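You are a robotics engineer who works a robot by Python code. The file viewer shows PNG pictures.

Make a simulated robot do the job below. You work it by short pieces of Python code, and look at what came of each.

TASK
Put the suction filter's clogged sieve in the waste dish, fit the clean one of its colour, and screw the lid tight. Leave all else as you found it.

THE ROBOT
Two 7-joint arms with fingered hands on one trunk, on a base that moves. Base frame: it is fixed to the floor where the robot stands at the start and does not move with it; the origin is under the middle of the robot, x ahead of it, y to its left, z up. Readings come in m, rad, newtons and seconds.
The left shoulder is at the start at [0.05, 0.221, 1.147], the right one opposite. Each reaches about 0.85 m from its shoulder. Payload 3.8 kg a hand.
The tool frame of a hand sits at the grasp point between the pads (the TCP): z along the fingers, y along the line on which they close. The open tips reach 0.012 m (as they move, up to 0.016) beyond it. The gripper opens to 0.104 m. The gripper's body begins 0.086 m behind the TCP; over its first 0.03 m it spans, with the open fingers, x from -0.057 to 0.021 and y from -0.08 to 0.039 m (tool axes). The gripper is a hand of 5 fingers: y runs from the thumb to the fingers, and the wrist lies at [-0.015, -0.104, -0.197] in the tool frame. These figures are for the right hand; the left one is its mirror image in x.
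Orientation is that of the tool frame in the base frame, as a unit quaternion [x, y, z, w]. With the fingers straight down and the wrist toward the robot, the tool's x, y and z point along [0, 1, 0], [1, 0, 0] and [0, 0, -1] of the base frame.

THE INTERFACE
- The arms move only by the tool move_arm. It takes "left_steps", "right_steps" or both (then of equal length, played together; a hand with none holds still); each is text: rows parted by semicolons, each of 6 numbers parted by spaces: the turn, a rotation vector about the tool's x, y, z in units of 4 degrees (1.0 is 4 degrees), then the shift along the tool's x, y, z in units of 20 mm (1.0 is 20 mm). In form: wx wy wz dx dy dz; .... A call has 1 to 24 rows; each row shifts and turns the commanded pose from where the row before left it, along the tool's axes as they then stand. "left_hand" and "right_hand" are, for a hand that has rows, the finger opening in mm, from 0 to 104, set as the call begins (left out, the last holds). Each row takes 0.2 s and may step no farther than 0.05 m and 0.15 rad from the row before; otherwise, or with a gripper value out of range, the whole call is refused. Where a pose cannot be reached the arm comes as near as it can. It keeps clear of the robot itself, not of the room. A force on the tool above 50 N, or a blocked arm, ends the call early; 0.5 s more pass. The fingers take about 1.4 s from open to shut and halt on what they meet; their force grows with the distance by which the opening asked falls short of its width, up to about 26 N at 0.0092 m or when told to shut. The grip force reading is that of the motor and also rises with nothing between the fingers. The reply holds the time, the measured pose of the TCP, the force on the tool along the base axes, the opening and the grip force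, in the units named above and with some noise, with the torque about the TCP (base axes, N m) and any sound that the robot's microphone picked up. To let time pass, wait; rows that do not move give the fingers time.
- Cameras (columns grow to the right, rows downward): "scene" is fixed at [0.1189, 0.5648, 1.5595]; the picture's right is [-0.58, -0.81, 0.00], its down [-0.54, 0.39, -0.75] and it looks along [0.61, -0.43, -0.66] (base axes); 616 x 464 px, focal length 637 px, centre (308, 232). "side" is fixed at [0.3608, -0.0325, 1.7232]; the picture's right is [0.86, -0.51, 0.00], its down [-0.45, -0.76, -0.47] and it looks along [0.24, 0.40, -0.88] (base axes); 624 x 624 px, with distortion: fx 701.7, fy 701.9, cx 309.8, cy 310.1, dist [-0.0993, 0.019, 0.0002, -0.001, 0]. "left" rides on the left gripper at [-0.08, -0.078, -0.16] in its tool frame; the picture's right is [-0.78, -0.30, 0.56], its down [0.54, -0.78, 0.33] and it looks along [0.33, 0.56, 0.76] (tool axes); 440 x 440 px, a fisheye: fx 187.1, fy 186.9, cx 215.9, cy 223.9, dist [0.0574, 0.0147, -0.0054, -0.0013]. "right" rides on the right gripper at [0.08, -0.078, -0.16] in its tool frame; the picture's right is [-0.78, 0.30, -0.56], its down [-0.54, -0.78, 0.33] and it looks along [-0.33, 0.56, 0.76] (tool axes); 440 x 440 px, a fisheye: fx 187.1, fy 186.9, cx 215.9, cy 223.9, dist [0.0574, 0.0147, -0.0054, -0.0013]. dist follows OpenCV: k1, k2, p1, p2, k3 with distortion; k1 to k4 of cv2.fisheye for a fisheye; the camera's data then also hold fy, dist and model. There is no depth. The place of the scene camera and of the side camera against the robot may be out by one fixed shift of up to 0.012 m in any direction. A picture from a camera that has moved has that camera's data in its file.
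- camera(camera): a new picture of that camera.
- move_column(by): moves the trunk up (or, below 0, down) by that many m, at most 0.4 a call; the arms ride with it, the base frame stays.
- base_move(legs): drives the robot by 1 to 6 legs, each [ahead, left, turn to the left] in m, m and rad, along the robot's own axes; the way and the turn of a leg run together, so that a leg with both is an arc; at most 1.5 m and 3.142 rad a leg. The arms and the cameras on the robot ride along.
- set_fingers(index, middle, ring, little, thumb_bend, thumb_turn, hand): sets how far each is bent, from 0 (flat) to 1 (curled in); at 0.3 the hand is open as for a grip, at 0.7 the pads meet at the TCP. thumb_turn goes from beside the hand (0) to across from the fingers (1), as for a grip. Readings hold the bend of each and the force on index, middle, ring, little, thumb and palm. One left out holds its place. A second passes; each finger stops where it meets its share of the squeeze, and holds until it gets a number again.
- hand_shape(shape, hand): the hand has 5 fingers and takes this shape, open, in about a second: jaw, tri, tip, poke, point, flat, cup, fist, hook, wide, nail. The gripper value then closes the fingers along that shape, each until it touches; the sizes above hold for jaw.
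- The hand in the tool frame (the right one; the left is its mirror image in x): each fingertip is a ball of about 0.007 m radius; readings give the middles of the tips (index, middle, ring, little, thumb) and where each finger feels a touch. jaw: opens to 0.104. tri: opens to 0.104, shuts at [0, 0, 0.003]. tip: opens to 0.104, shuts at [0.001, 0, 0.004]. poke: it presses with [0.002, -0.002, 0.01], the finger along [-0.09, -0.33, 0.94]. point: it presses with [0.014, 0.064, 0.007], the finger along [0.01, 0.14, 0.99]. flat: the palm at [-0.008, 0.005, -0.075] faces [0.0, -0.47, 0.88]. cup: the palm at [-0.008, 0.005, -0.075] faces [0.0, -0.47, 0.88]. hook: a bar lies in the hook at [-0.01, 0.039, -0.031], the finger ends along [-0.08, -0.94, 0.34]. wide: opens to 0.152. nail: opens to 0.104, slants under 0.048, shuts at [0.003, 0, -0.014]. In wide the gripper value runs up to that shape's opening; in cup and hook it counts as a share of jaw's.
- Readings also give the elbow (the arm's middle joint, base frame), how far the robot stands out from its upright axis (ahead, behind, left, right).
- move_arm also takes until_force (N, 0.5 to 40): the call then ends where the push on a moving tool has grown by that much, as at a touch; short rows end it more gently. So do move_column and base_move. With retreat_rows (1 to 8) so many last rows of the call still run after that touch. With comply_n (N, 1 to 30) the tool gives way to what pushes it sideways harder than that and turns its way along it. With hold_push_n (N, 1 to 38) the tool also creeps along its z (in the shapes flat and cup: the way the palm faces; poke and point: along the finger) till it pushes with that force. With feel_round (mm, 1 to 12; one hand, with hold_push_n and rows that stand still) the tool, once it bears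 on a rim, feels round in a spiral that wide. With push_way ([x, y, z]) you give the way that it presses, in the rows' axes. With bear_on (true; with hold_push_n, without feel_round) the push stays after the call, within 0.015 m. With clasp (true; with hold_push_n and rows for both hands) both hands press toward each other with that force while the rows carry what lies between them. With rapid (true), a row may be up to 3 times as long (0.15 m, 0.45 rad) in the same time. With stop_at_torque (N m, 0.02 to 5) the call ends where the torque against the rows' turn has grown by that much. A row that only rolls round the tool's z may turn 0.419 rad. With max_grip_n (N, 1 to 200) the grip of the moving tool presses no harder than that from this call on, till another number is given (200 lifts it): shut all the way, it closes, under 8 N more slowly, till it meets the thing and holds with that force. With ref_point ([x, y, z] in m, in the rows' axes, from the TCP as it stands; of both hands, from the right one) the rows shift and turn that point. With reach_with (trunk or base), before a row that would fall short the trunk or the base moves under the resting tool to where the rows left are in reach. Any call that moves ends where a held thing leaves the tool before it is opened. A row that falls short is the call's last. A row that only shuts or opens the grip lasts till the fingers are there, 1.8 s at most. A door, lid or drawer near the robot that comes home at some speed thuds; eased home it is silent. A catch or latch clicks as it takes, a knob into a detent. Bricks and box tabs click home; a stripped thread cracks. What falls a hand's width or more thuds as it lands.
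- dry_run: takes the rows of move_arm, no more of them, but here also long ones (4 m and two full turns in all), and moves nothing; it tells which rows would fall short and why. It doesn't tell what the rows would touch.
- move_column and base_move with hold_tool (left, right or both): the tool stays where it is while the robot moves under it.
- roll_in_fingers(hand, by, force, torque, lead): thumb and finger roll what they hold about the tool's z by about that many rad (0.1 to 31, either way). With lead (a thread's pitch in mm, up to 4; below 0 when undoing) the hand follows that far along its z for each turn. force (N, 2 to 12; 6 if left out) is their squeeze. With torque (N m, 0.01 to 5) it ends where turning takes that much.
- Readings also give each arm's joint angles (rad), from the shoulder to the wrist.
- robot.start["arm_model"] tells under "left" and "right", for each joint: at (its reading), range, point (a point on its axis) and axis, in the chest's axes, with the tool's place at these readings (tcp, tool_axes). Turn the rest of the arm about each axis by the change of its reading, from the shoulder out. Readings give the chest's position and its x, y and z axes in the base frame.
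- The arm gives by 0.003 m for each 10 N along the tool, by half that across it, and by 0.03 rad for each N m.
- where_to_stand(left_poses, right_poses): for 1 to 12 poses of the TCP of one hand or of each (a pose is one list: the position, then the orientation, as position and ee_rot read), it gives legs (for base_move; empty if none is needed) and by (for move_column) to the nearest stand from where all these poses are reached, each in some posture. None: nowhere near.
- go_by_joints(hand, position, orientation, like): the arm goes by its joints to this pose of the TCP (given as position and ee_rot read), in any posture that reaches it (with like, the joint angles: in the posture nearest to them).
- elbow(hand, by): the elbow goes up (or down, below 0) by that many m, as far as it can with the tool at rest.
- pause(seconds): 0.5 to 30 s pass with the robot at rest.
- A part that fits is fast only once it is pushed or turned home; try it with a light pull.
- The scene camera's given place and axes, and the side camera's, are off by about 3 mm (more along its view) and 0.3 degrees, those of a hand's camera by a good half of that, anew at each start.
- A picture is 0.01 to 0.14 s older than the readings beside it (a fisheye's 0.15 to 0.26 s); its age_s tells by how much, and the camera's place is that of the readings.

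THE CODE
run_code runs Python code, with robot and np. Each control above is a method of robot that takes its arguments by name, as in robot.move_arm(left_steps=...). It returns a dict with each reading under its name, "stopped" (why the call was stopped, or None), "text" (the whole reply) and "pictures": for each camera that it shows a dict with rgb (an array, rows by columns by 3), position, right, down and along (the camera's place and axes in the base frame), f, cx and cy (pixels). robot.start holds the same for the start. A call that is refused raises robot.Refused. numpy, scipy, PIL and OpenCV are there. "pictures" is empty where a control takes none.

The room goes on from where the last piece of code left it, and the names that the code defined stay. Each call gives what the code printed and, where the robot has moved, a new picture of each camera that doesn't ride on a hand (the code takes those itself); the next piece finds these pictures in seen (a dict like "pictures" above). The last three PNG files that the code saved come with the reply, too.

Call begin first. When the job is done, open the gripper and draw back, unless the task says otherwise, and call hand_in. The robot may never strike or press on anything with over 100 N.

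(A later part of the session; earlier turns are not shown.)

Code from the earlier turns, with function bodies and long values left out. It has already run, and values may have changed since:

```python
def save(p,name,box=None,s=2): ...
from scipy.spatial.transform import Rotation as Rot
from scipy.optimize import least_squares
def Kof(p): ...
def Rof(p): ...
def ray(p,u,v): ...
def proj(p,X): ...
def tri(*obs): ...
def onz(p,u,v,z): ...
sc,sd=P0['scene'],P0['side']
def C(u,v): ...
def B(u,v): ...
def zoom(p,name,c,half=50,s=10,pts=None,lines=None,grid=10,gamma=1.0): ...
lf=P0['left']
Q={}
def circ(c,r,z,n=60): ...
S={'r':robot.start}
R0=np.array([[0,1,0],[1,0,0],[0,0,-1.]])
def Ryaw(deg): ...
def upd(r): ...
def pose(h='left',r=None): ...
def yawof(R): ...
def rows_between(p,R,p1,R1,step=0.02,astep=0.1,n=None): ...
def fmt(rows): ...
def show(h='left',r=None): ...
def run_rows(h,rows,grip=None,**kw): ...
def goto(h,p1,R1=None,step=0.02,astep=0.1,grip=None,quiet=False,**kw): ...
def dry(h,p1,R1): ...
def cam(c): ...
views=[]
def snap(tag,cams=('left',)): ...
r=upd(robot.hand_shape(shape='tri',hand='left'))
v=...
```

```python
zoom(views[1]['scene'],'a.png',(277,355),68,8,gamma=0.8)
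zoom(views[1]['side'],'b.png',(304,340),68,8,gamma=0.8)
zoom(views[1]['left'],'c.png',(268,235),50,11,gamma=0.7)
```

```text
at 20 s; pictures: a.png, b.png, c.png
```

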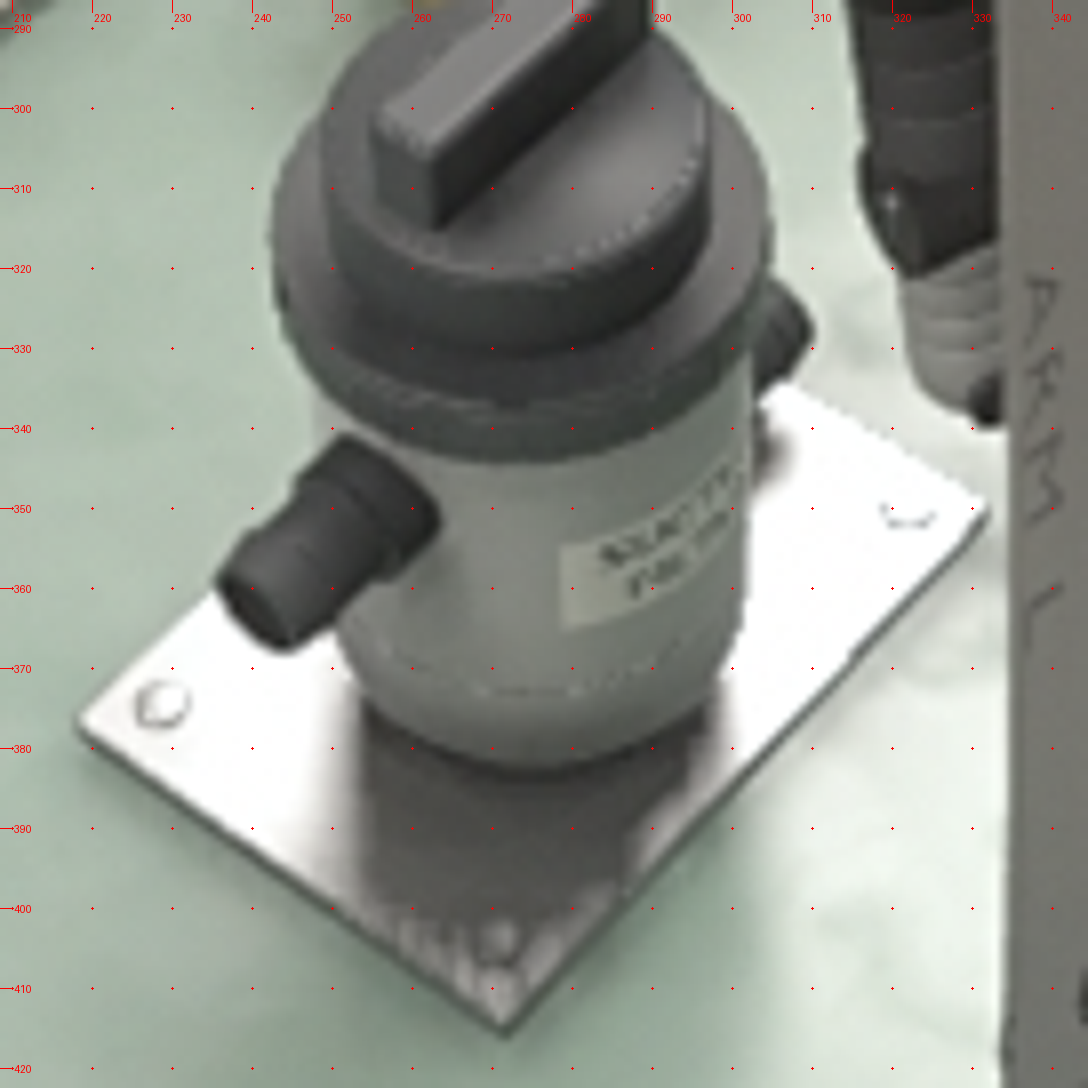

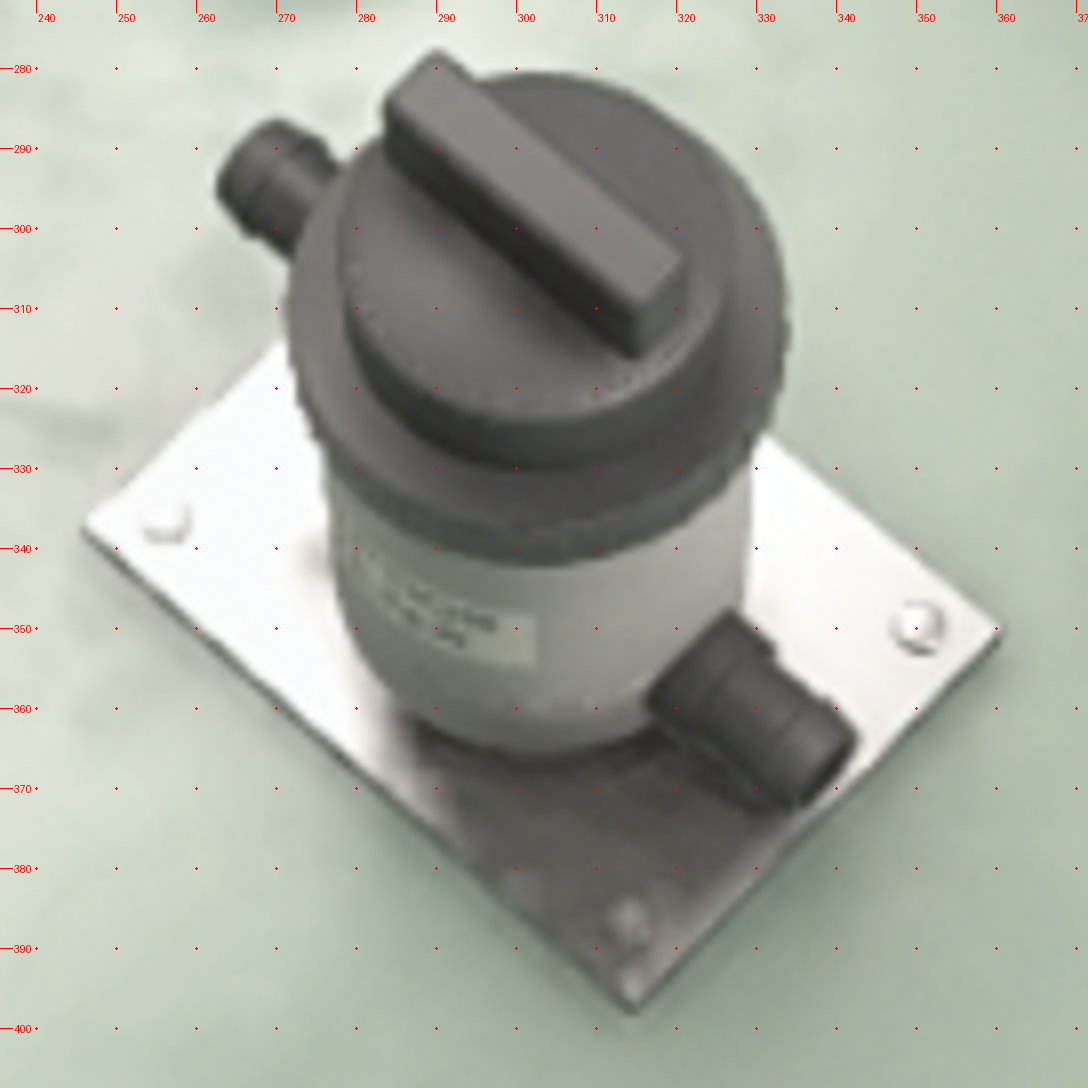

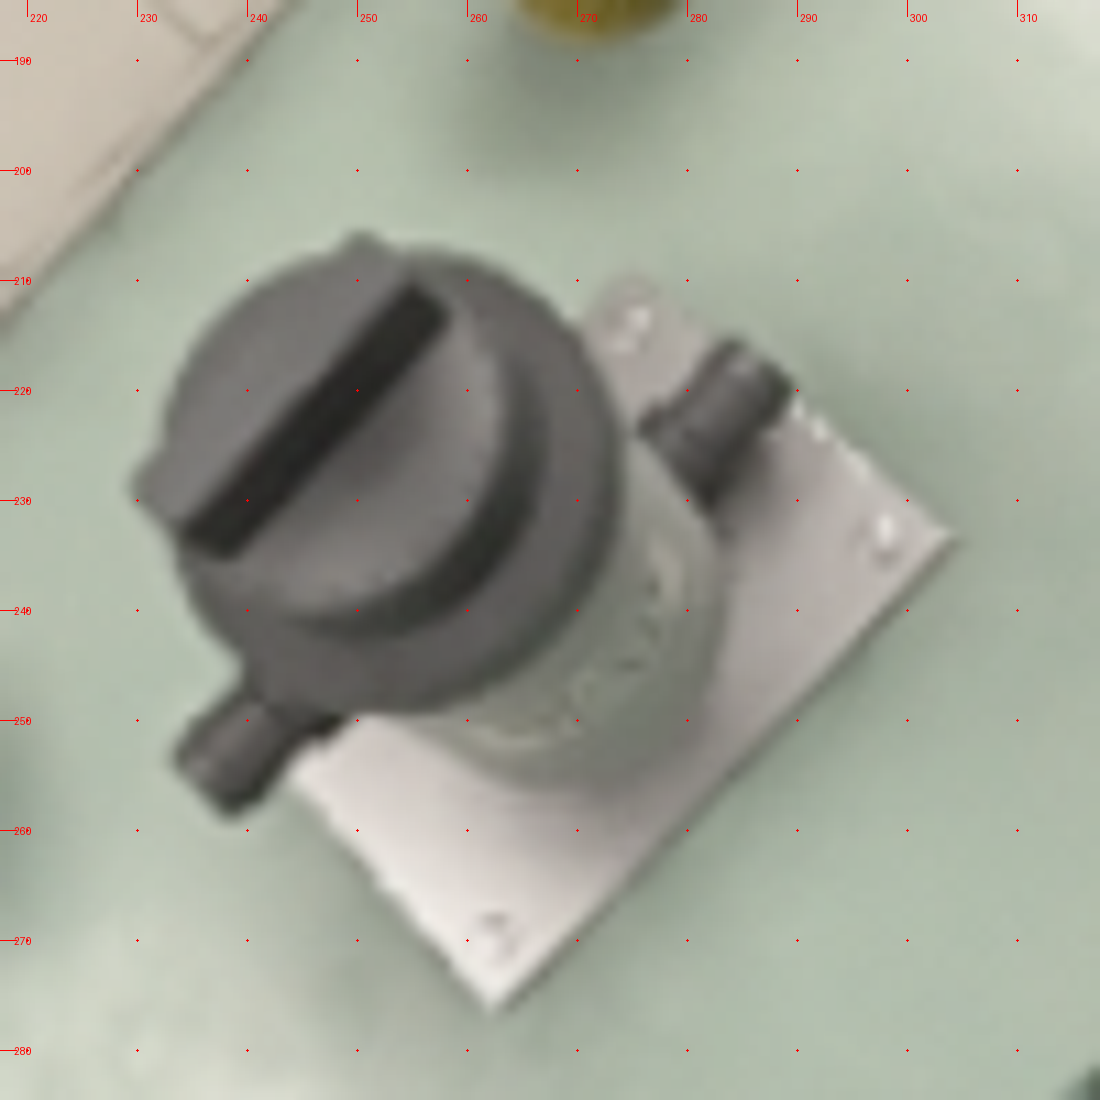

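```python
OBS=[]
def add(p,kind,d):
    for k,uv in d.items(): OBS.append((p,kind,k,np.array(uv,float)))
add(sd,'side',dict(bFL=(290,277.5),bNL=(283.3,284.5),bNR=(314.8,310),bFR=(321.3,303.5),pNL=(245.6,337),pFR=(361,350.2),pNR=(314.6,397)))
add(sc,'scene',dict(bFL=(255,301),bNL=(262.5,306.5),bNR=(289.3,280.5),bFR=(282.5,276.3),pFL=(217.8,376.2),pNL=(271.6,414.5),pNR=(332.3,349.5)))
add(lf,'left',dict(bFL=(220.3,149.3),bNL=(224,151.5),bNR=(241.5,131.5),bFR=(238,129.7),pNR=(291,166.7),pNL=(254.8,208.3)))
add(views[1]['left'],'left',dict(bFL=(229.2,228.8),bNL=(233.8,233),bNR=(255,210),bFR=(250.3,205.3),pFR=(275,209),pNR=(304.5,233),pNL=(262.3,276.8)))
add(views[2]['left'],'left',dict(bFL=(222.1,276.7),bNL=(227.8,283.2),bNR=(254.5,255.7),bFR=(249.3,250.3),pFR=(278,238.3),pNR=(310.8,269.3),pNL=(261,316.3)))
add(views[3]['left'],'left',dict(bNL=(226.3,252.1),bFL=(222.1,259.5),bFR=(251.5,276.5),bNR=(256,268.5),pNR=(311.3,267),pFR=(289,311.5)))
add(views[4]['left'],'left',dict(bFR=(230.6,252),bNR=(238.3,248.1),bNL=(250.7,284.5),bFL=(242.8,287.7),pNR=(280.8,238),pNL=(308.3,299.3),pFL=(263.3,316.5)))
def corr(p,kind,cal):
    q=dict(p); R=Rof(p); c=cal[kind]
    R2=Rot.from_rotvec(c[3:6]).as_matrix()@R
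    q['position']=np.array(p['position'])+R.T@c[:3]+(cal['shift'] if kind in('side','scene') else 0)
    q['right'],q['down'],q['along']=R2; return q
def model(x):
    cx,cy,zb,zp,a,L,W,PL,PW=x; u=np.array([np.cos(a),np.sin(a),0]); n=np.array([np.sin(a),-np.cos(a),0]); M={}
    for nm,(l,w,z) in dict(b=(L,W,zb),p=(PL,PW,zp)).items():
        for f,sf in (('F',1),('N',-1)):
            for s,ss in (('L',1),('R',-1)): M[nm+f+s]=np.array([cx,cy,z])+u*ss*l/2+n*sf*w/2
    return M
def unpack(x): return dict(side=x[0:6],scene=x[6:12],left=x[12:18],shift=x[18:21])
def res(x):
    cal=unpack(x); M=model(x[21:30]); r=[]
    for p,kind,k,uv in OBS: r+=list((proj(corr(p,kind,cal),M[k])[0]-uv)/0.5)
    r+=list(x[0:6]/np.array([.003,.003,.005,.005,.005,.005]))+list(x[6:12]/np.array([.003,.003,.005,.005,.005,.005]))+list(x[12:18]/np.array([.0015,.0015,.0025,.003,.003,.003]))+list(x[18:21]/.007)
    return np.array(r)
x0=np.r_[np.zeros(21),.545,.305,1.02,.885,np.radians(107),.049,.011,.12,.09]
sol=least_squares(res,x0,x_scale=0.001); CAL=unpack(sol.x); print(CAL); print(sol.x[21:],np.degrees(sol.x[25]))
print('rms px',np.sqrt(np.mean(sol.fun[:2*len(OBS)]**2))*.5, 'sd',np.sqrt(np.diag(np.linalg.inv(sol.jac.T@sol.jac)))[21:])
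print((sol.fun[:2*len(OBS)]*.5).reshape(-1,2).T)
```

```text
{'side': array([-0.0069, -0.0046,  0.0167,  0.0124, -0.0093, -0.0046]), 'scene': array([ 0.0062, -0.0062,  0.008 ,  0.0159,  0.0093,  0.0102]), 'left': array([ 0.0031, -0.0016, -0.0055,  0.0102,  0.0008,  0.0039]), 'shift': array([-0.0053,  0.0039, -0.0025])}
[0.5444 0.3094 1.0153 0.8712 1.8719 0.05   0.0075 0.1253 0.0704] 107.25451857578729
rms px 7.029373193918689 sd [0.0002 0.0002 0.002  0.0024 0.0032 0.0003 0.0003 0.0006 0.0005]
[[ -2.7824  -0.558    1.0562  -0.9913   3.0084  -5.084    5.4641   1.4305  -1.0359   0.4962   2.3304   6.2755  -5.2753  -4.2669   0.6647  -0.82    -0.2488
    0.7773  -2.0575  -1.5359   1.6594  -0.3316  -0.3258   1.4091   3.8878  -3.1793  -1.009    1.5032  -1.1937  -1.606    0.0433   3.5171  -3.9912  -1.2752
   -3.2676   3.2801   3.0074  -4.1367 -19.8369  19.2887   3.2294   0.1706  -0.166    2.5385  -2.445   -4.4874   5.9497]
 [  0.5661  -2.1558  -1.3664   0.6858  -2.0865   6.597   -2.0349   0.3176  -2.0582  -1.8099  -0.4948   6.9401  -0.9362  -1.7958   1.1378   0.2309   0.2935
    1.0913   0.7689  -0.4336   0.7936  -0.5641  -0.8295   1.3253   3.5598  -1.928   -3.7664   0.7163  -1.6505  -0.6586   0.8347   3.6354  -3.3092  -5.3269
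    7.2324  -4.9367  -6.4166   6.9087  39.2779 -39.5325  -0.4033   1.0718  -0.094   -1.0875   3.6566   1.3581  -2.3807]]
at 20 s; pictures: none, as the robot has not moved
```

```python
OBS=[(p,kd,(k[0]+{'N':'F','F':'N'}[k[1]]+k[2]) if p is views[3]['left'] else k,uv) for p,kd,k,uv in OBS]
sol=least_squares(res,x0,x_scale=0.001); CAL=unpack(sol.x); print(CAL); print(sol.x[21:],np.degrees(sol.x[25]))
print('rms px',np.sqrt(np.mean(sol.fun[:2*len(OBS)]**2))*.5, 'sd',np.sqrt(np.diag(np.linalg.inv(sol.jac.T@sol.jac)))[21:])
print((sol.fun[:2*len(OBS)]*.5).reshape(-1,2).T.round(1))
def cc(p,kind): return corr(p,kind,CAL)
FC=sol.x[21:23].copy(); ZB=sol.x[23]; ZP=sol.x[24]
Ls=[circ(FC,.028,ZB-.016),circ(FC,.028,ZB-.032),circ(FC,.037,ZB-.039),circ(FC,.037,ZB-.051),circ(FC,.032,ZP)]
zoom(cc(views[1]['side'],'side'),'a.png',(303,325),55,10,gamma=0.6,lines=Ls)
zoom(cc(views[1]['scene'],'scene'),'b.png',(272,330),55,10,gamma=0.6,lines=Ls)
zoom(cc(views[2]['left'],'left'),'c.png',(260,270),45,12,gamma=0.6,lines=Ls)
```

```text
{'side': array([ 0.0004,  0.0008, -0.0023,  0.0024, -0.0008,  0.0031]), 'scene': array([-0.0006,  0.0014, -0.003 ,  0.0019,  0.0006,  0.0034]), 'left': array([ 0.002 ,  0.    , -0.0043,  0.0013,  0.    ,  0.0029]), 'shift': array([-0.0066,  0.0022,  0.0004])}
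[0.5453 0.3092 1.0185 0.8824 1.8662 0.05   0.0116 0.125  0.0895] 106.92355376652753
rms px 0.4337976181065446 sd [0.0002 0.0002 0.002  0.0024 0.0031 0.0003 0.0003 0.0006 0.0005]
[[-0.2 -0.3  0.   0.3  0.  -0.2  0.3 -0.5 -0.3  0.7 -0.   0.  -0.   0.1 -0.5 -0.8 -0.  -0.3  0.1 -0.6  0.5 -0.   0.4  0.4  0.1 -0.2  0.4  0.2 -0.8 -0.6 -1.
  -0.5 -0.2  0.3 -0.1  0.4  0.2 -0.1 -0.3 -0.2  1.2  0.7  0.6  0.3  0.7  0.  -0.4]
 [ 0.3 -0.4  0.1 -0.   0.  -0.1  0.2  0.3 -0.5  0.2  0.1  0.4 -0.  -0.5  0.1 -0.2 -0.2  0.1  0.4  0.3 -0.5 -0.3 -0.8 -0.1 -0.1 -0.2 -0.6 -0.6 -0.6 -0.1 -0.8
  -0.4  0.  -0.4  0.9  1.   0.5  0.1  0.1  0.6  0.2  0.3 -0.2  0.   0.8  0.3  0.6]]
at 20 s; pictures: a.png, b.png, c.png
```

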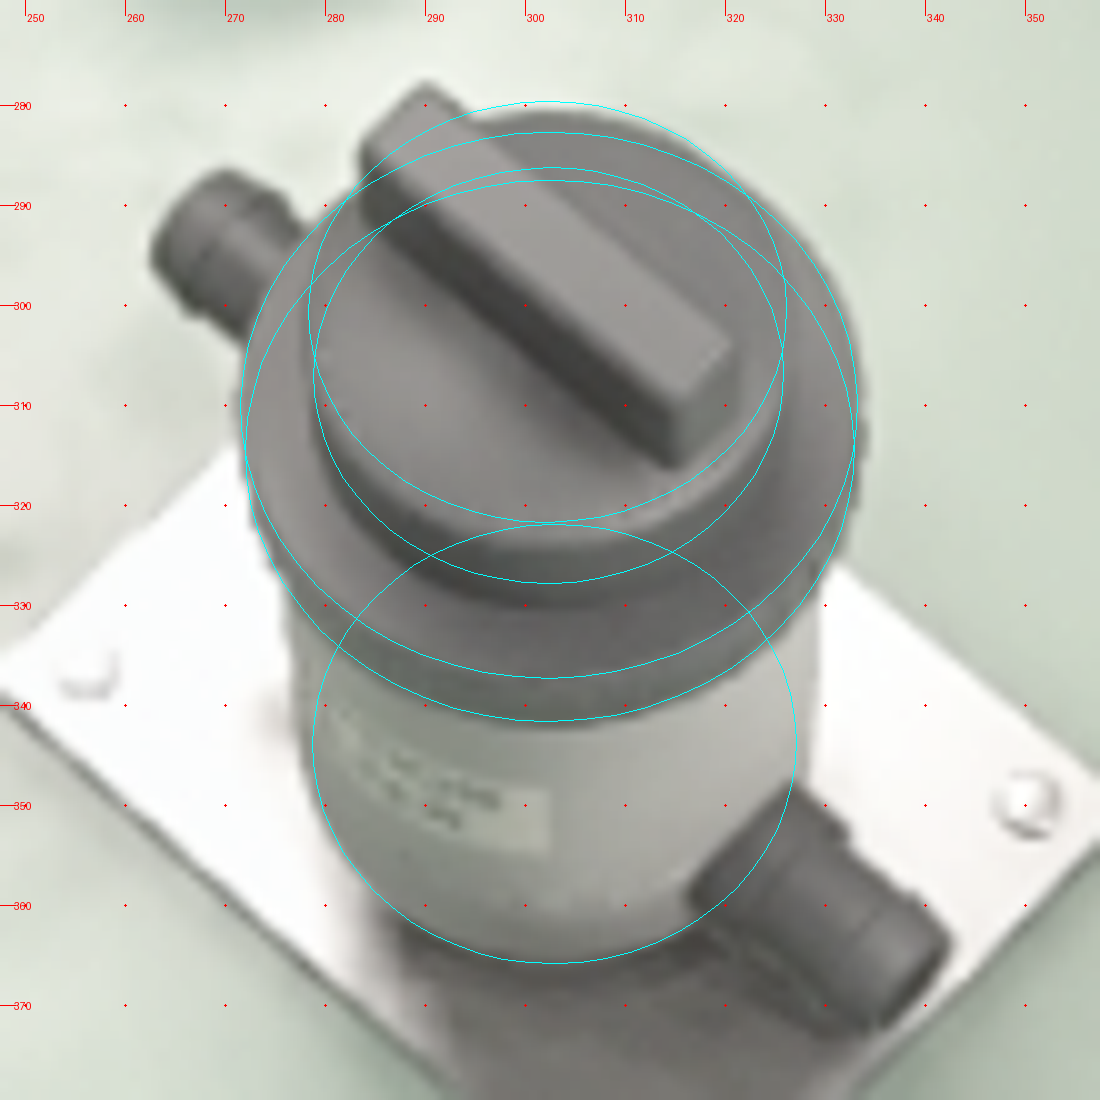

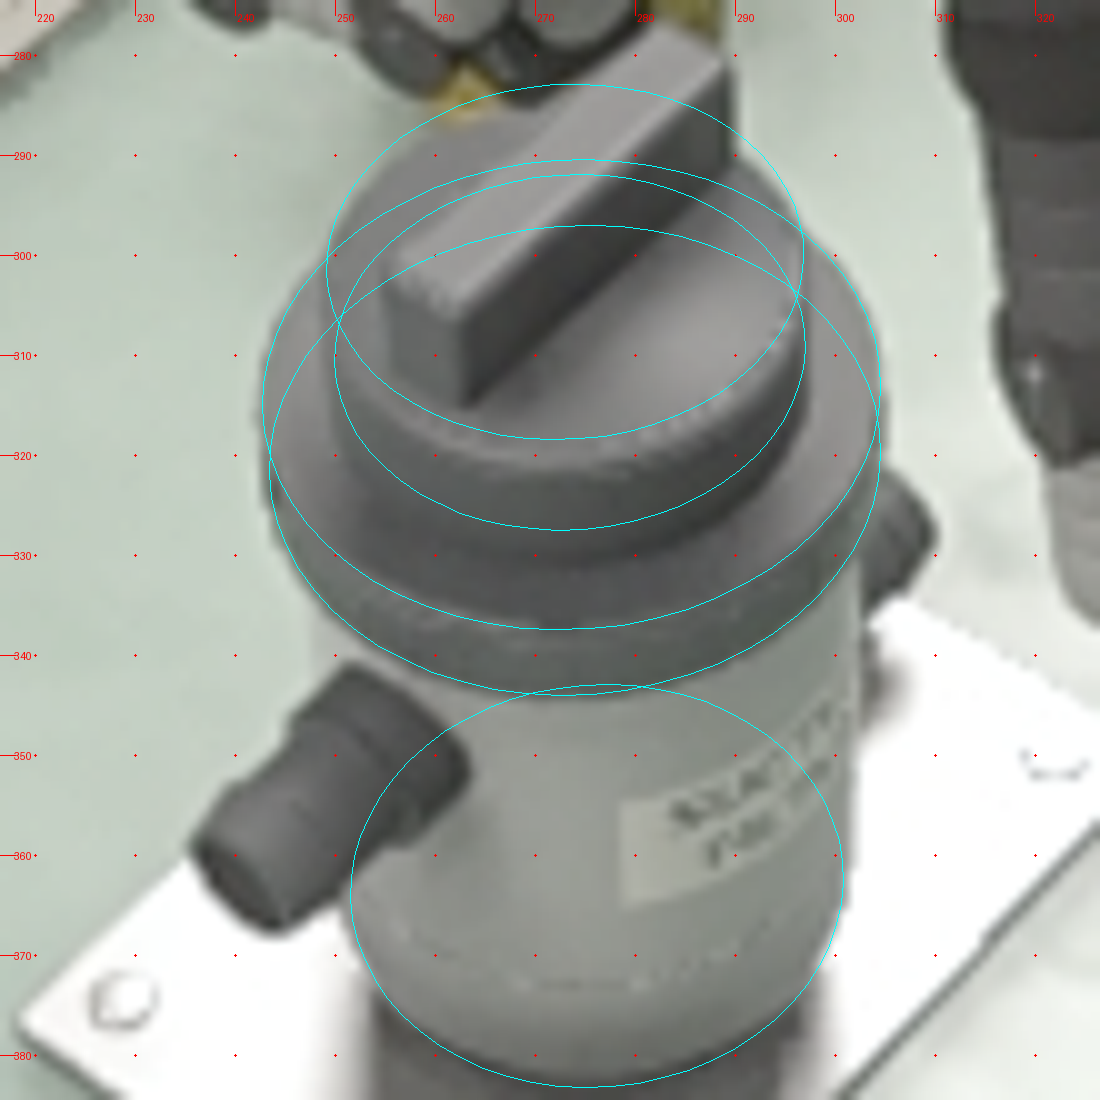

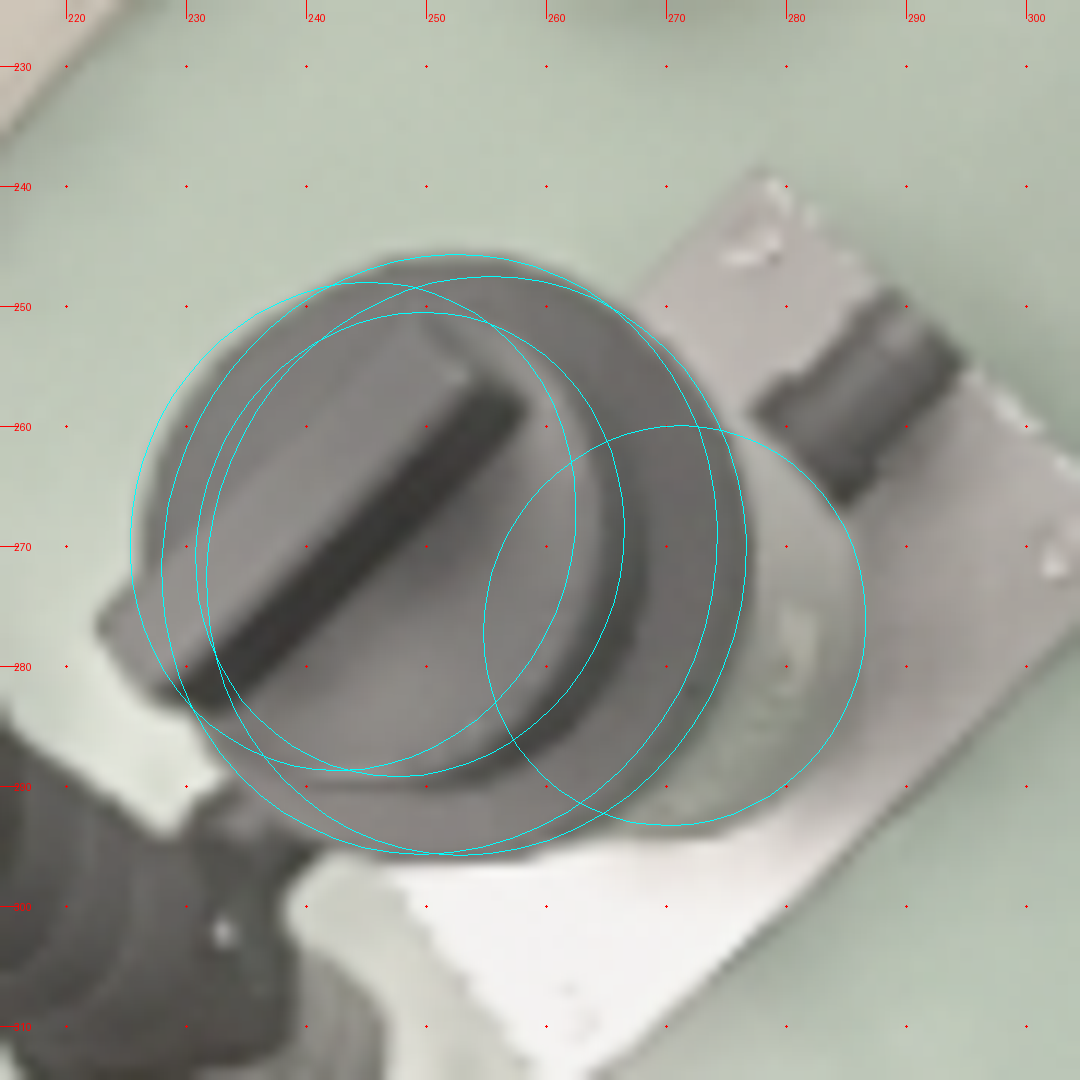

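```python
Z=[0]*6
def still(h,n=5,grip=None,**kw): return run_rows(h,[Z]*n,grip,**kw)
goto('left',[FC[0],FC[1],1.045],-73,grip=5)
r=still('left',4); show(); print(r['left_fingertips'])
goto('left',[FC[0],FC[1],1.036],-73)
r=goto('left',[FC[0],FC[1],1.022],-73,step=0.001,until_force=2)
r=upd(robot.pause(seconds=0.6)); print(r['text'])
v=snap('touch',('left','side','scene'))
zoom(cc(v['left'],'left'),'a.png',(225,260),55,10,gamma=0.6)
```

```text
t 20.8 left p [0.5456 0.311  1.047 ] yaw -73.3 z-axis [-0.0029  0.0056 -1.    ] F [-0.3, -0.1, -0.3] T [0.01, -0.01, 0.0] w 0.0621 g 0.1 ff [0.0, 0.0, 0.1, 0.0, 0.0, 0.1] stopped None
   extra {"left joints allow a turn about the tool's z of": [1.047, -3.142]}
t 22.3 left p [0.5456 0.311  1.0473] yaw -73.2 z-axis [-0.0029  0.0056 -1.    ] F [-0.8, 0.3, -0.1] T [0.02, -0.04, 0.01] w 0.0054 g 0.2 ff [0.0, 0.0, 0.0, 0.1, 0.0, 0.0] stopped None
   extra {'left_mean force': [-0.1, -0.02, 0.04], 'right_mean force': [0.04, -0.1, 0.1], "left joints allow a turn about the tool's z of": [1.047, -3.142]}
[[-0.0087, 0.0081, 0.0044], [0.0084, 0.0093, 0.0029], [0.0245, -0.0079, -0.0557], [0.0362, -0.0086, -0.0621], [-0.0006, -0.0081, 0.0017]]
t 23.0 left p [0.5448 0.3081 1.0356] yaw -73.1 z-axis [-0.0011 -0.0062 -1.    ] F [-0.4, 0.4, -0.2] T [0.0, 0.03, 0.02] w 0.0041 g 0.0 ff [0.0, 0.1, 0.1, 0.0, 0.1, 0.1] stopped None
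   extra {"left joints allow a turn about the tool's z of": [1.047, -3.316]}
t 24.0 left p [0.5458 0.3079 1.0338] yaw -73.2 z-axis [ 0.0006 -0.004  -1.    ] F [0.2, -1.1, -0.2] T [0.03, 0.02, 0.01] w 0.0065 g 0.1 ff [0.1, 0.1, 0.1, 0.0, 0.1, 0.1] stopped stopped in row 3 (left hand): the force on the tool changed by as much as was asked; the commanded pose now lies on the row's line, as far along as the tool got
   extra {"left joints allow a turn about the tool's z of": [1.047, -3.316], 'stopped in row 3 (left hand)': "the force on the tool changed by as much as was asked; the commanded pose now lies on the row's line, as far along as the tool got"}
t: 24.6
left_position: [0.5458, 0.3078, 1.0339]
left_ee_rot: [0.989, 0.146, 0.0, 0.002]
left_force: [1.2, 0.3, 0.6]
left_mean force: [-0.22, -0.13, -0.04]
left_wrist_torque: [0.01, 0.04, 0.02]
left_width: 0.0068
left_grip_force: 0.1
left_shape: tri
left_bend: [0.69, 0.68, 0.95, 0.96, 0.67, 1.0]
left_finger forces: [0.1, 0.0, 0.1, 0.0, 0.0, 0.0]
left_fingertips: [[-0.0076, 0.008, 0.0036], [0.008, 0.0092, 0.0033], [0.0246, -0.0073, -0.0547], [0.0367, -0.008, -0.0622], [-0.0003, -0.0104, 0.0024]]
left_joint angles: [-0.965, 2.086, 1.133, 1.342, 2.37, -1.283, -1.117]
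left_elbow: [0.2037, 0.463, 1.2135]
right_position: [0.3585, -0.2014, 1.1605]
right_ee_rot: [0.707, 0.707, -0.001, -0.001]
right_force: [-0.4, -1.2, -0.5]
right_mean force: [0.01, -0.08, 0.11]
right_wrist_torque: [0.0, 0.04, -0.03]
right_width: 0.1034
right_grip_force: 0.0
right_shape: jaw
right_bend: [0.3, 0.3, 0.3, 0.3, 0.3, 0.97]
right_finger forces: [0.0, 0.0, 0.0, 0.1, 0.0, 0.1]
right_fingertips: [[0.0057, 0.0587, 0.0025], [-0.011, 0.0599, 0.0038], [-0.0283, 0.0589, 0.0], [-0.0435, 0.0573, -0.0188], [-0.0005, -0.0594, 0.0013]]
right_joint angles: [2.185, 1.262, -1.246, 2.363, -1.489, 1.723, -2.042]
right_elbow: [0.1466, -0.4908, 1.2142]
trunk travel left (down, up): [-0.229, 0.227]
robot x, y, heading: [0.0, -0.0013, -0.002]
stands out: [0.611, 0.316, 0.528, 0.559]
chest position: [0.0103, -0.0002, 1.1578]
chest axes: [[0.9906, 0.0, -0.1365], [0.0, 1.0, 0.0], [0.1365, 0.0, 0.9906]]
at 25 s; pictures: scene, side, a.png
```

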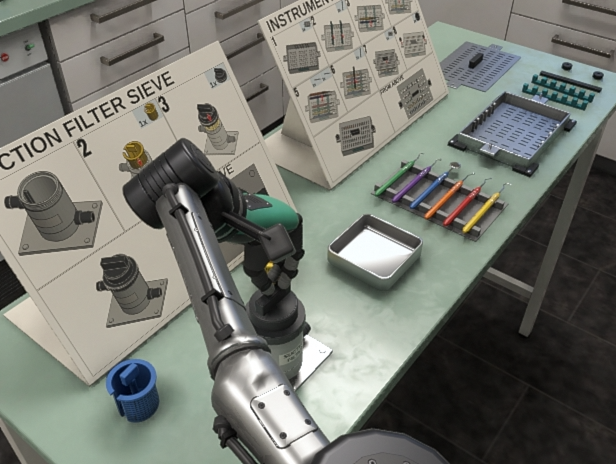

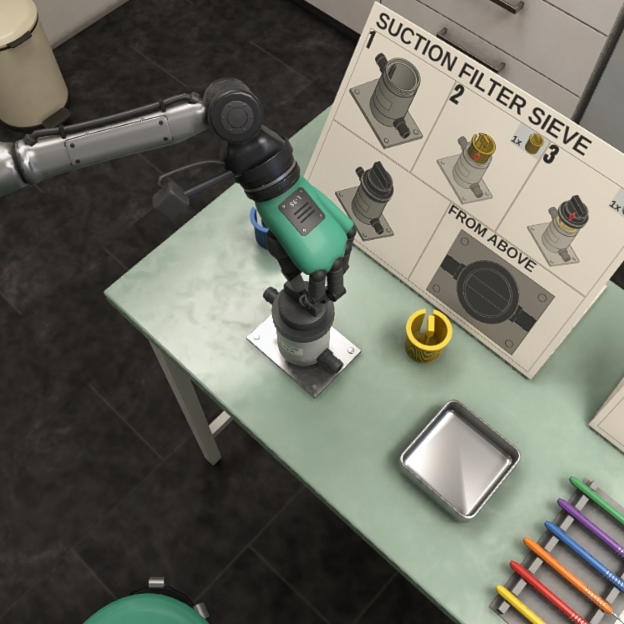

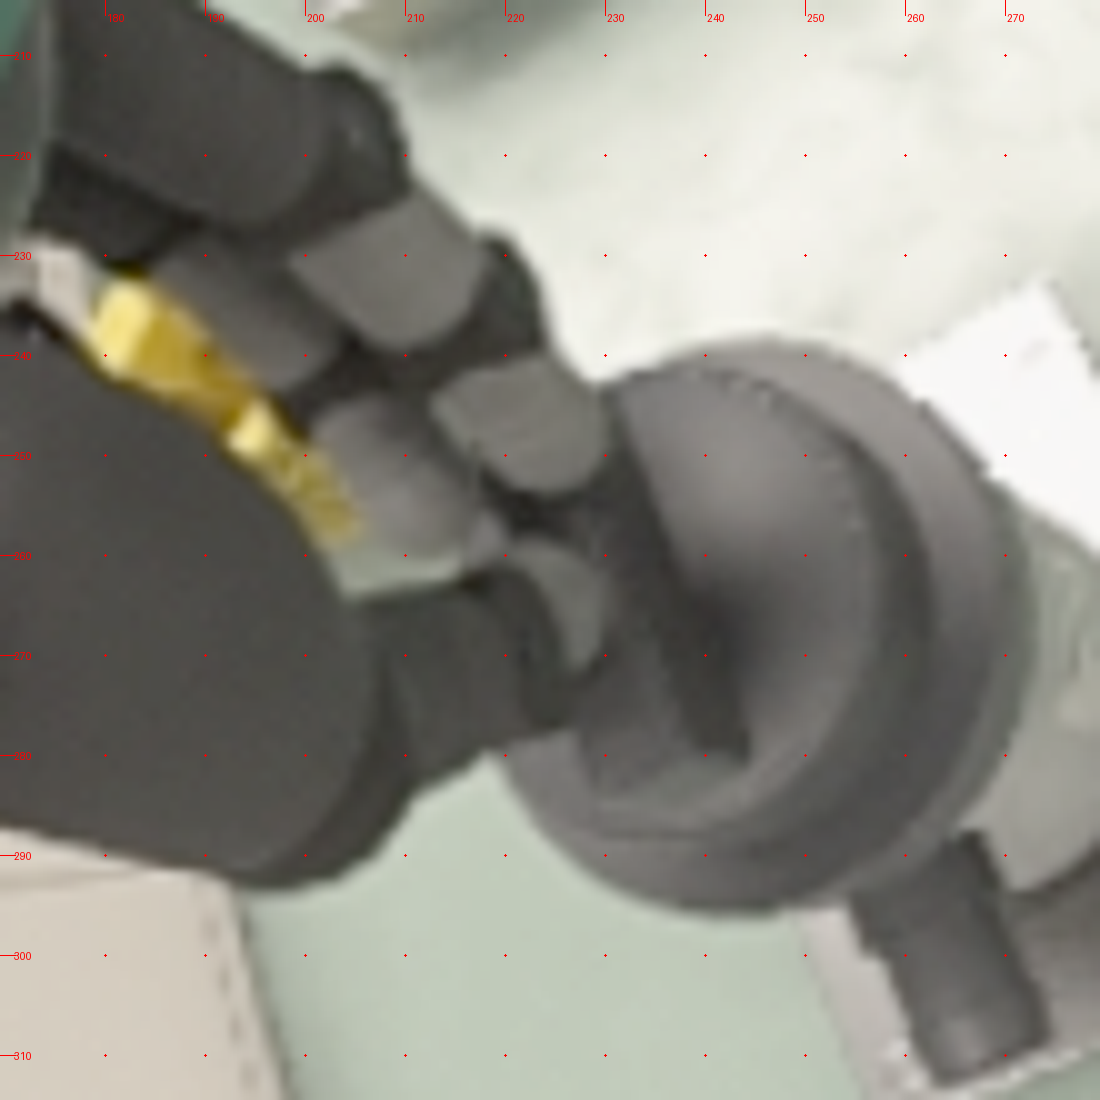

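```python
def stepw(h,d,dyaw=0,n=1,hold=3,grip=None,**kw):
    p,R=pose(h); R1=Rot.from_euler('z',dyaw,degrees=True).as_matrix()@R
    rows=rows_between(p,R,p+np.array(d),R1,n=n)+[Z]*hold
    return run_rows(h,rows,grip,**kw)
def brief(h='left'):
    r=S['r']; p,R=pose(h)
    print('p',p,'yaw %.1f'%yawof(R),'tilt',R[:2,2],'mF',r.get(h+'_mean force',r[h+'_force']),'T',r[h+'_wrist_torque'],'w',r[h+'_width'],'ff',r[h+'_finger forces'],r['stopped'] or '', [ (k,r[k]) for k in r if 'sound' in k or 'hear' in k])
for i in range(9):
    r=stepw('left',[0,0,-0.001]); brief(); print('    ',r['left_fingertips'][0],r['left_fingertips'][1],r['left_fingertips'][4])
    if r['left_mean force'][2]>2: break
```

```text
p [0.5458 0.3079 1.034 ] yaw -73.2 tilt [ 0.0006 -0.004 ] mF [-0.01, 0.57, 0.02] T [-0.01, 0.02, 0.02] w 0.0068 ff [0.0, 0.0, 0.0, 0.1, 0.0, 0.1]  []
     [-0.0076, 0.008, 0.0036] [0.008, 0.0092, 0.0033] [-0.0003, -0.0104, 0.0024]
p [0.5448 0.3062 1.0347] yaw -73.2 tilt [ 0.0026 -0.0037] mF [0.3, 0.03, 2.85] T [0.03, 0.0, -0.03] w 0.0047 ff [0.2, 0.0, 0.0, 0.0, 2.5, 0.0]  []
     [-0.0076, 0.008, 0.0036] [0.008, 0.0092, 0.0033] [-0.0004, -0.0098, 0.0037]
at 26 s; pictures: scene, side
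```

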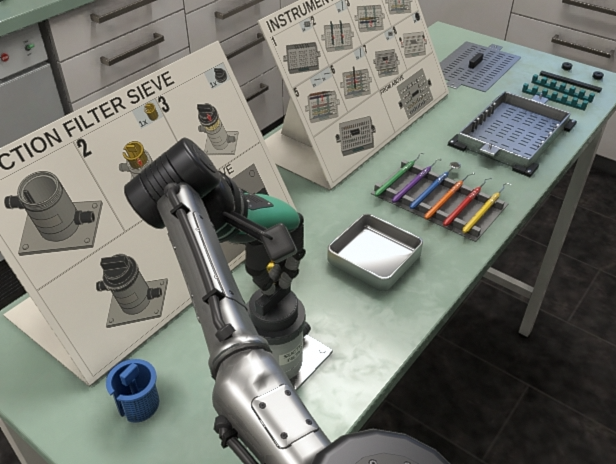

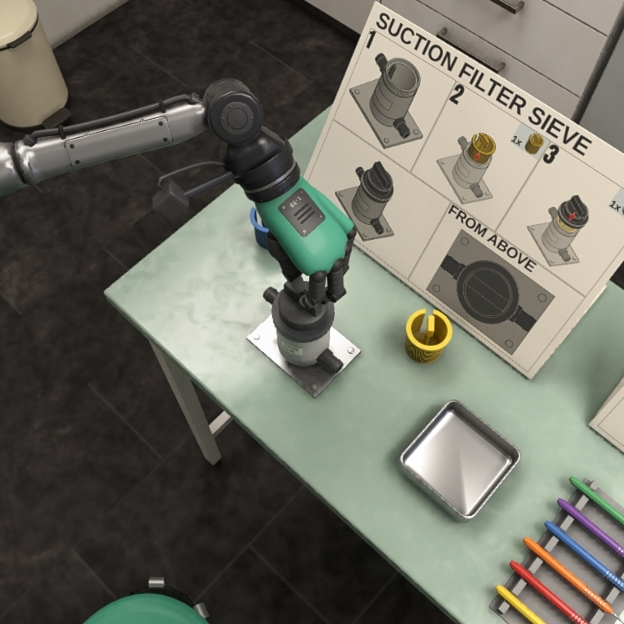

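```python
def res2(x): return np.r_[res(x),(x[23]-1.0232)/0.0008]
sol=least_squares(res2,sol.x,x_scale=0.001); CAL=unpack(sol.x); print(CAL); print(sol.x[21:],np.degrees(sol.x[25]))
print('rms px',np.sqrt(np.mean(sol.fun[:2*len(OBS)]**2))*.5)
FC=sol.x[21:23].copy(); ZB=sol.x[23]; ZP=sol.x[24]
goto('left',[FC[0],FC[1],1.05],-73)
still('left',6,grip=84); brief(); print(S['r']['left_fingertips'])
goto('left',[FC[0],FC[1],1.03],-73)
v=snap('pre',('left','side'))
Ls=[circ(FC,.0285,ZB-.019),circ(FC,.0285,ZB-.036),circ(FC,.0378,ZB-.039),circ(FC,.0378,ZB-.051)]
p,R=pose('left'); tips=p+np.array(S['r']['left_fingertips'])@R.T
zoom(cc(v['left'],'left'),'a.png',(230,260),68,8,gamma=0.6,lines=Ls,pts=tips)
zoom(cc(v['side'],'side'),'b.png',(303,300),68,8,gamma=0.6,lines=Ls,pts=tips)
```

```text
{'side': array([ 0.0002,  0.0006, -0.0024,  0.0019, -0.0005,  0.0031]), 'scene': array([-0.0005,  0.001 , -0.003 ,  0.0012,  0.0004,  0.0033]), 'left': array([ 0.    , -0.001 , -0.0071,  0.0002,  0.001 ,  0.0027]), 'shift': array([-0.0061,  0.0022,  0.0026])}
[0.5453 0.3092 1.0225 0.8869 1.8661 0.05   0.0115 0.1247 0.0893] 106.91911469078603
rms px 0.43660861245712823
t 27.0 left p [0.5455 0.3083 1.0478] yaw -72.8 z-axis [-0.004  -0.0006 -1.    ] F [-0.5, 0.5, 0.0] T [-0.03, -0.02, 0.0] w 0.0057 g 0.1 ff [0.0, 0.0, 0.1, 0.0, 0.0, 0.0] stopped None
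   extra {"left joints allow a turn about the tool's z of": [1.047, -3.142]}
p [0.5457 0.3082 1.0476] yaw -72.8 tilt [-0.004  -0.0006] mF [0.06, 0.1, -0.09] T [0.0, 0.0, -0.01] w 0.0844 ff [0.1, 0.0, 0.1, 0.0, 0.0, 0.1]  []
[[-0.0085, 0.0489, 0.0046], [0.0083, 0.049, 0.0033], [0.0246, -0.0073, -0.0547], [0.0367, -0.008, -0.0622], [0.0004, -0.0501, 0.0031]]
t 30.0 left p [0.5447 0.3118 1.0298] yaw -73.2 z-axis [ 0.0059  0.0009 -1.    ] F [0.6, 0.3, 0.2] T [-0.02, -0.01, -0.01] w 0.0844 g 0.1 ff [0.0, 0.1, 0.1, 0.0, 0.0, 0.0] stopped None
   extra {"left joints allow a turn about the tool's z of": [1.047, -3.316]}
at 30 s; pictures: scene, side, a.png, b.png
```

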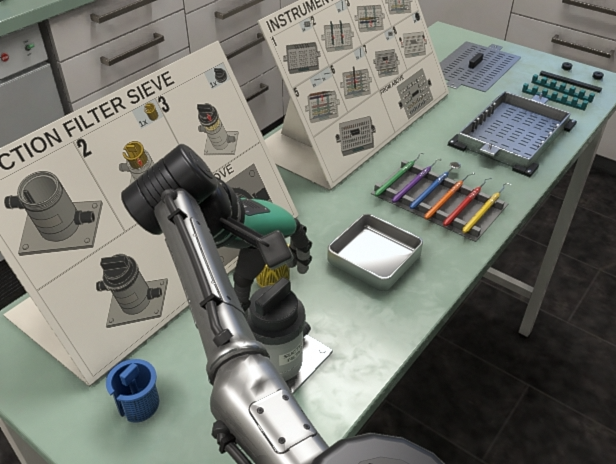

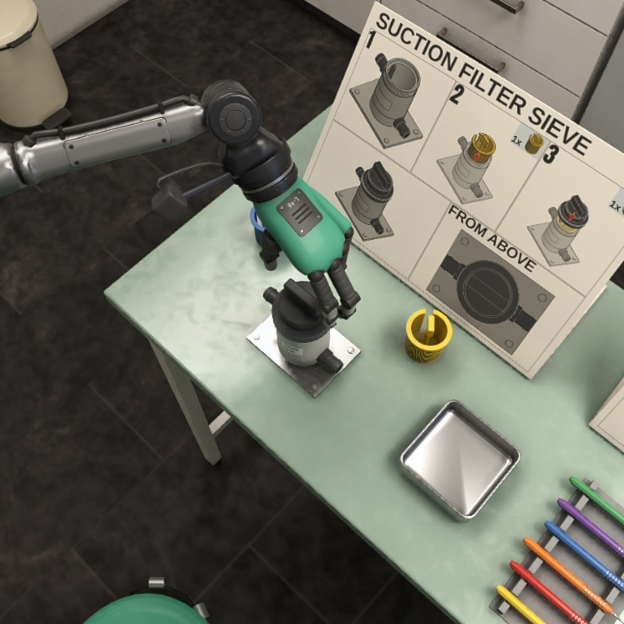

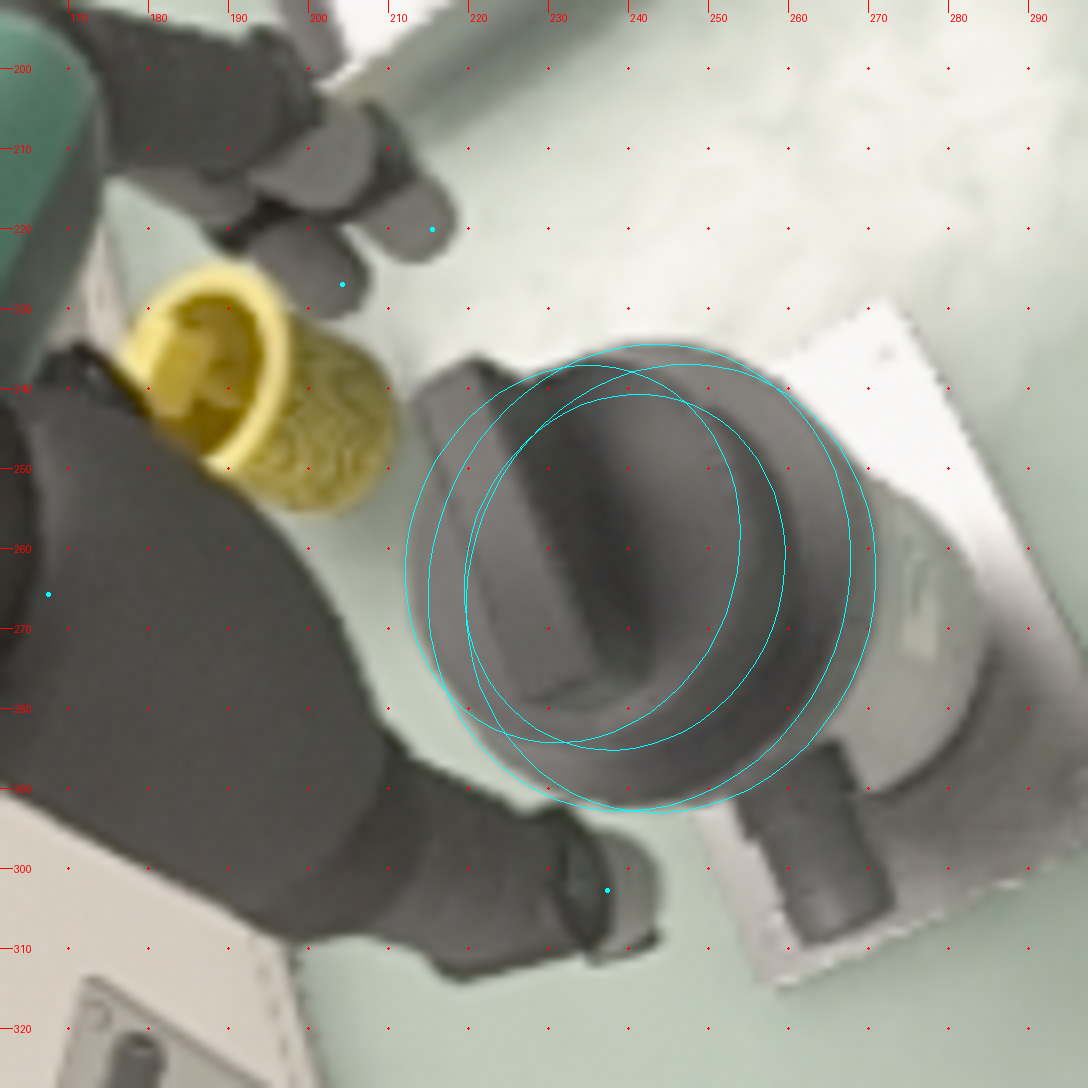

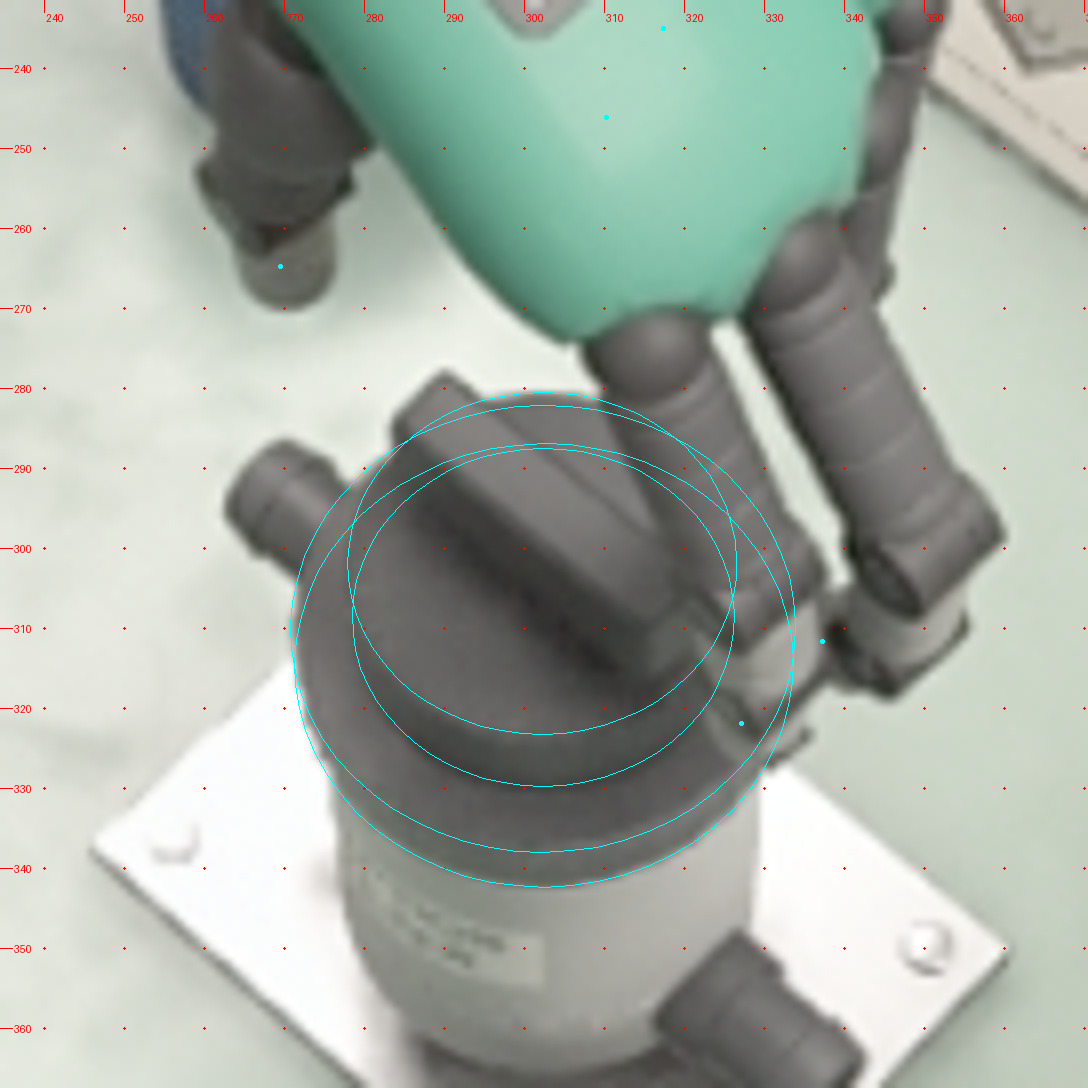

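```python
def fine(h,p1,R1,tol=0.0006,it=4,**kw):
    for i in range(it):
        p,R=pose(h); RR=Ryaw(R1) if np.isscalar(R1) else R1
        e=np.linalg.norm(p-np.array(p1)); a=np.linalg.norm(Rot.from_matrix(R.T@RR).as_rotvec())
        if e<tol and a<0.006: break
        g=1.0 if e>0.004 else 0.7
        Rt=R@Rot.from_rotvec(g*Rot.from_matrix(R.T@RR).as_rotvec()).as_matrix()
        r=run_rows(h,rows_between(p,R,p+g*(np.array(p1)-p),Rt,step=0.008)+[Z],**kw)
        if r['stopped']: break
    brief(h)
goto('left',[FC[0],FC[1],1.0],-73,step=0.006,until_force=5,quiet=True); brief()
fine('left',[FC[0],FC[1],1.0],-73)
r=still('left',8,grip=0); brief(); print(r['text'])
v=snap('grip1',('left','side'))
zoom(cc(v['left'],'left'),'a.png',(230,260),68,8,gamma=0.6,lines=Ls)
```

```text
p [0.5468 0.3093 1.0006] yaw -72.9 tilt [-0.0062  0.0011] mF [0.0, 0.4, 0.8] T [0.03, 0.02, -0.02] w 0.0844 ff [0.0, 0.1, 0.1, 0.1, 0.1, 0.0]  []
p [0.5453 0.3097 0.9985] yaw -73.2 tilt [0.0014 0.0043] mF [-0.5, 0.0, 0.0] T [0.01, 0.04, 0.01] w 0.0844 ff [0.1, 0.0, 0.0, 0.2, 0.0, 0.0]  []
p [0.5457 0.3092 0.9984] yaw -73.3 tilt [0.0014 0.0042] mF [0.37, -0.5, -0.22] T [0.0, 0.06, -0.07] w 0.0444 ff [13.0, 13.3, 0.0, 0.0, 24.6, 0.0]  []
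t: 37.2
left_position: [0.5457, 0.3092, 0.9984]
left_ee_rot: [0.989, 0.145, 0.001, -0.002]
left_force: [0.4, -1.1, -0.3]
left_mean force: [0.37, -0.5, -0.22]
left_wrist_torque: [0.0, 0.06, -0.07]
left_width: 0.0444
left_grip_force: 26.1
left_shape: tri
left_bend: [0.51, 0.52, 1.0, 1.0, 0.55, 1.0]
left_finger forces: [13.0, 13.3, 0.0, 0.0, 24.6, 0.0]
left_fingertips: [[-0.009, 0.0309, 0.0036], [0.0089, 0.0299, 0.004], [0.0252, -0.0052, -0.0652], [0.0369, -0.0066, -0.07], [0.0002, -0.0331, 0.0034]]
left_touch: [[-0.0077, 0.0266, 0.0041], [0.0083, 0.0258, 0.0034], -, -, [-0.0014, -0.0293, 0.003]]
left_joint angles: [-0.939, 2.094, 0.997, 1.363, 2.423, -1.196, -1.182]
left_elbow: [0.2025, 0.4618, 1.216]
right_position: [0.3587, -0.2016, 1.1604]
right_ee_rot: [0.707, 0.707, -0.001, -0.001]
right_force: [-0.3, -0.2, -0.3]
right_mean force: [0.03, -0.12, -0.12]
right_wrist_torque: [0.02, -0.03, 0.01]
right_width: 0.1034
right_grip_force: 0.0
right_shape: jaw
right_bend: [0.3, 0.3, 0.3, 0.3, 0.3, 0.97]
right_finger forces: [0.0, 0.1, 0.0, 0.0, 0.0, 0.0]
right_fingertips: [[0.0057, 0.0587, 0.0025], [-0.011, 0.0599, 0.0038], [-0.0283, 0.0589, 0.0], [-0.0435, 0.0573, -0.0188], [-0.0005, -0.0594, 0.0013]]
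right_joint angles: [2.19, 1.262, -1.25, 2.363, -1.487, 1.723, -2.042]
right_elbow: [0.1467, -0.4887, 1.2102]
left joints allow a turn about the tool's z of: [1.047, -3.316]
trunk travel left (down, up): [-0.229, 0.227]
robot x, y, heading: [0.0, -0.0013, -0.002]
stands out: [0.612, 0.316, 0.529, 0.559]
chest position: [0.01, -0.0003, 1.1561]
chest axes: [[0.9906, 0.0, -0.1371], [0.0, 1.0, 0.0001], [0.1371, -0.0001, 0.9906]]
at 37 s; pictures: scene, side, a.png
```

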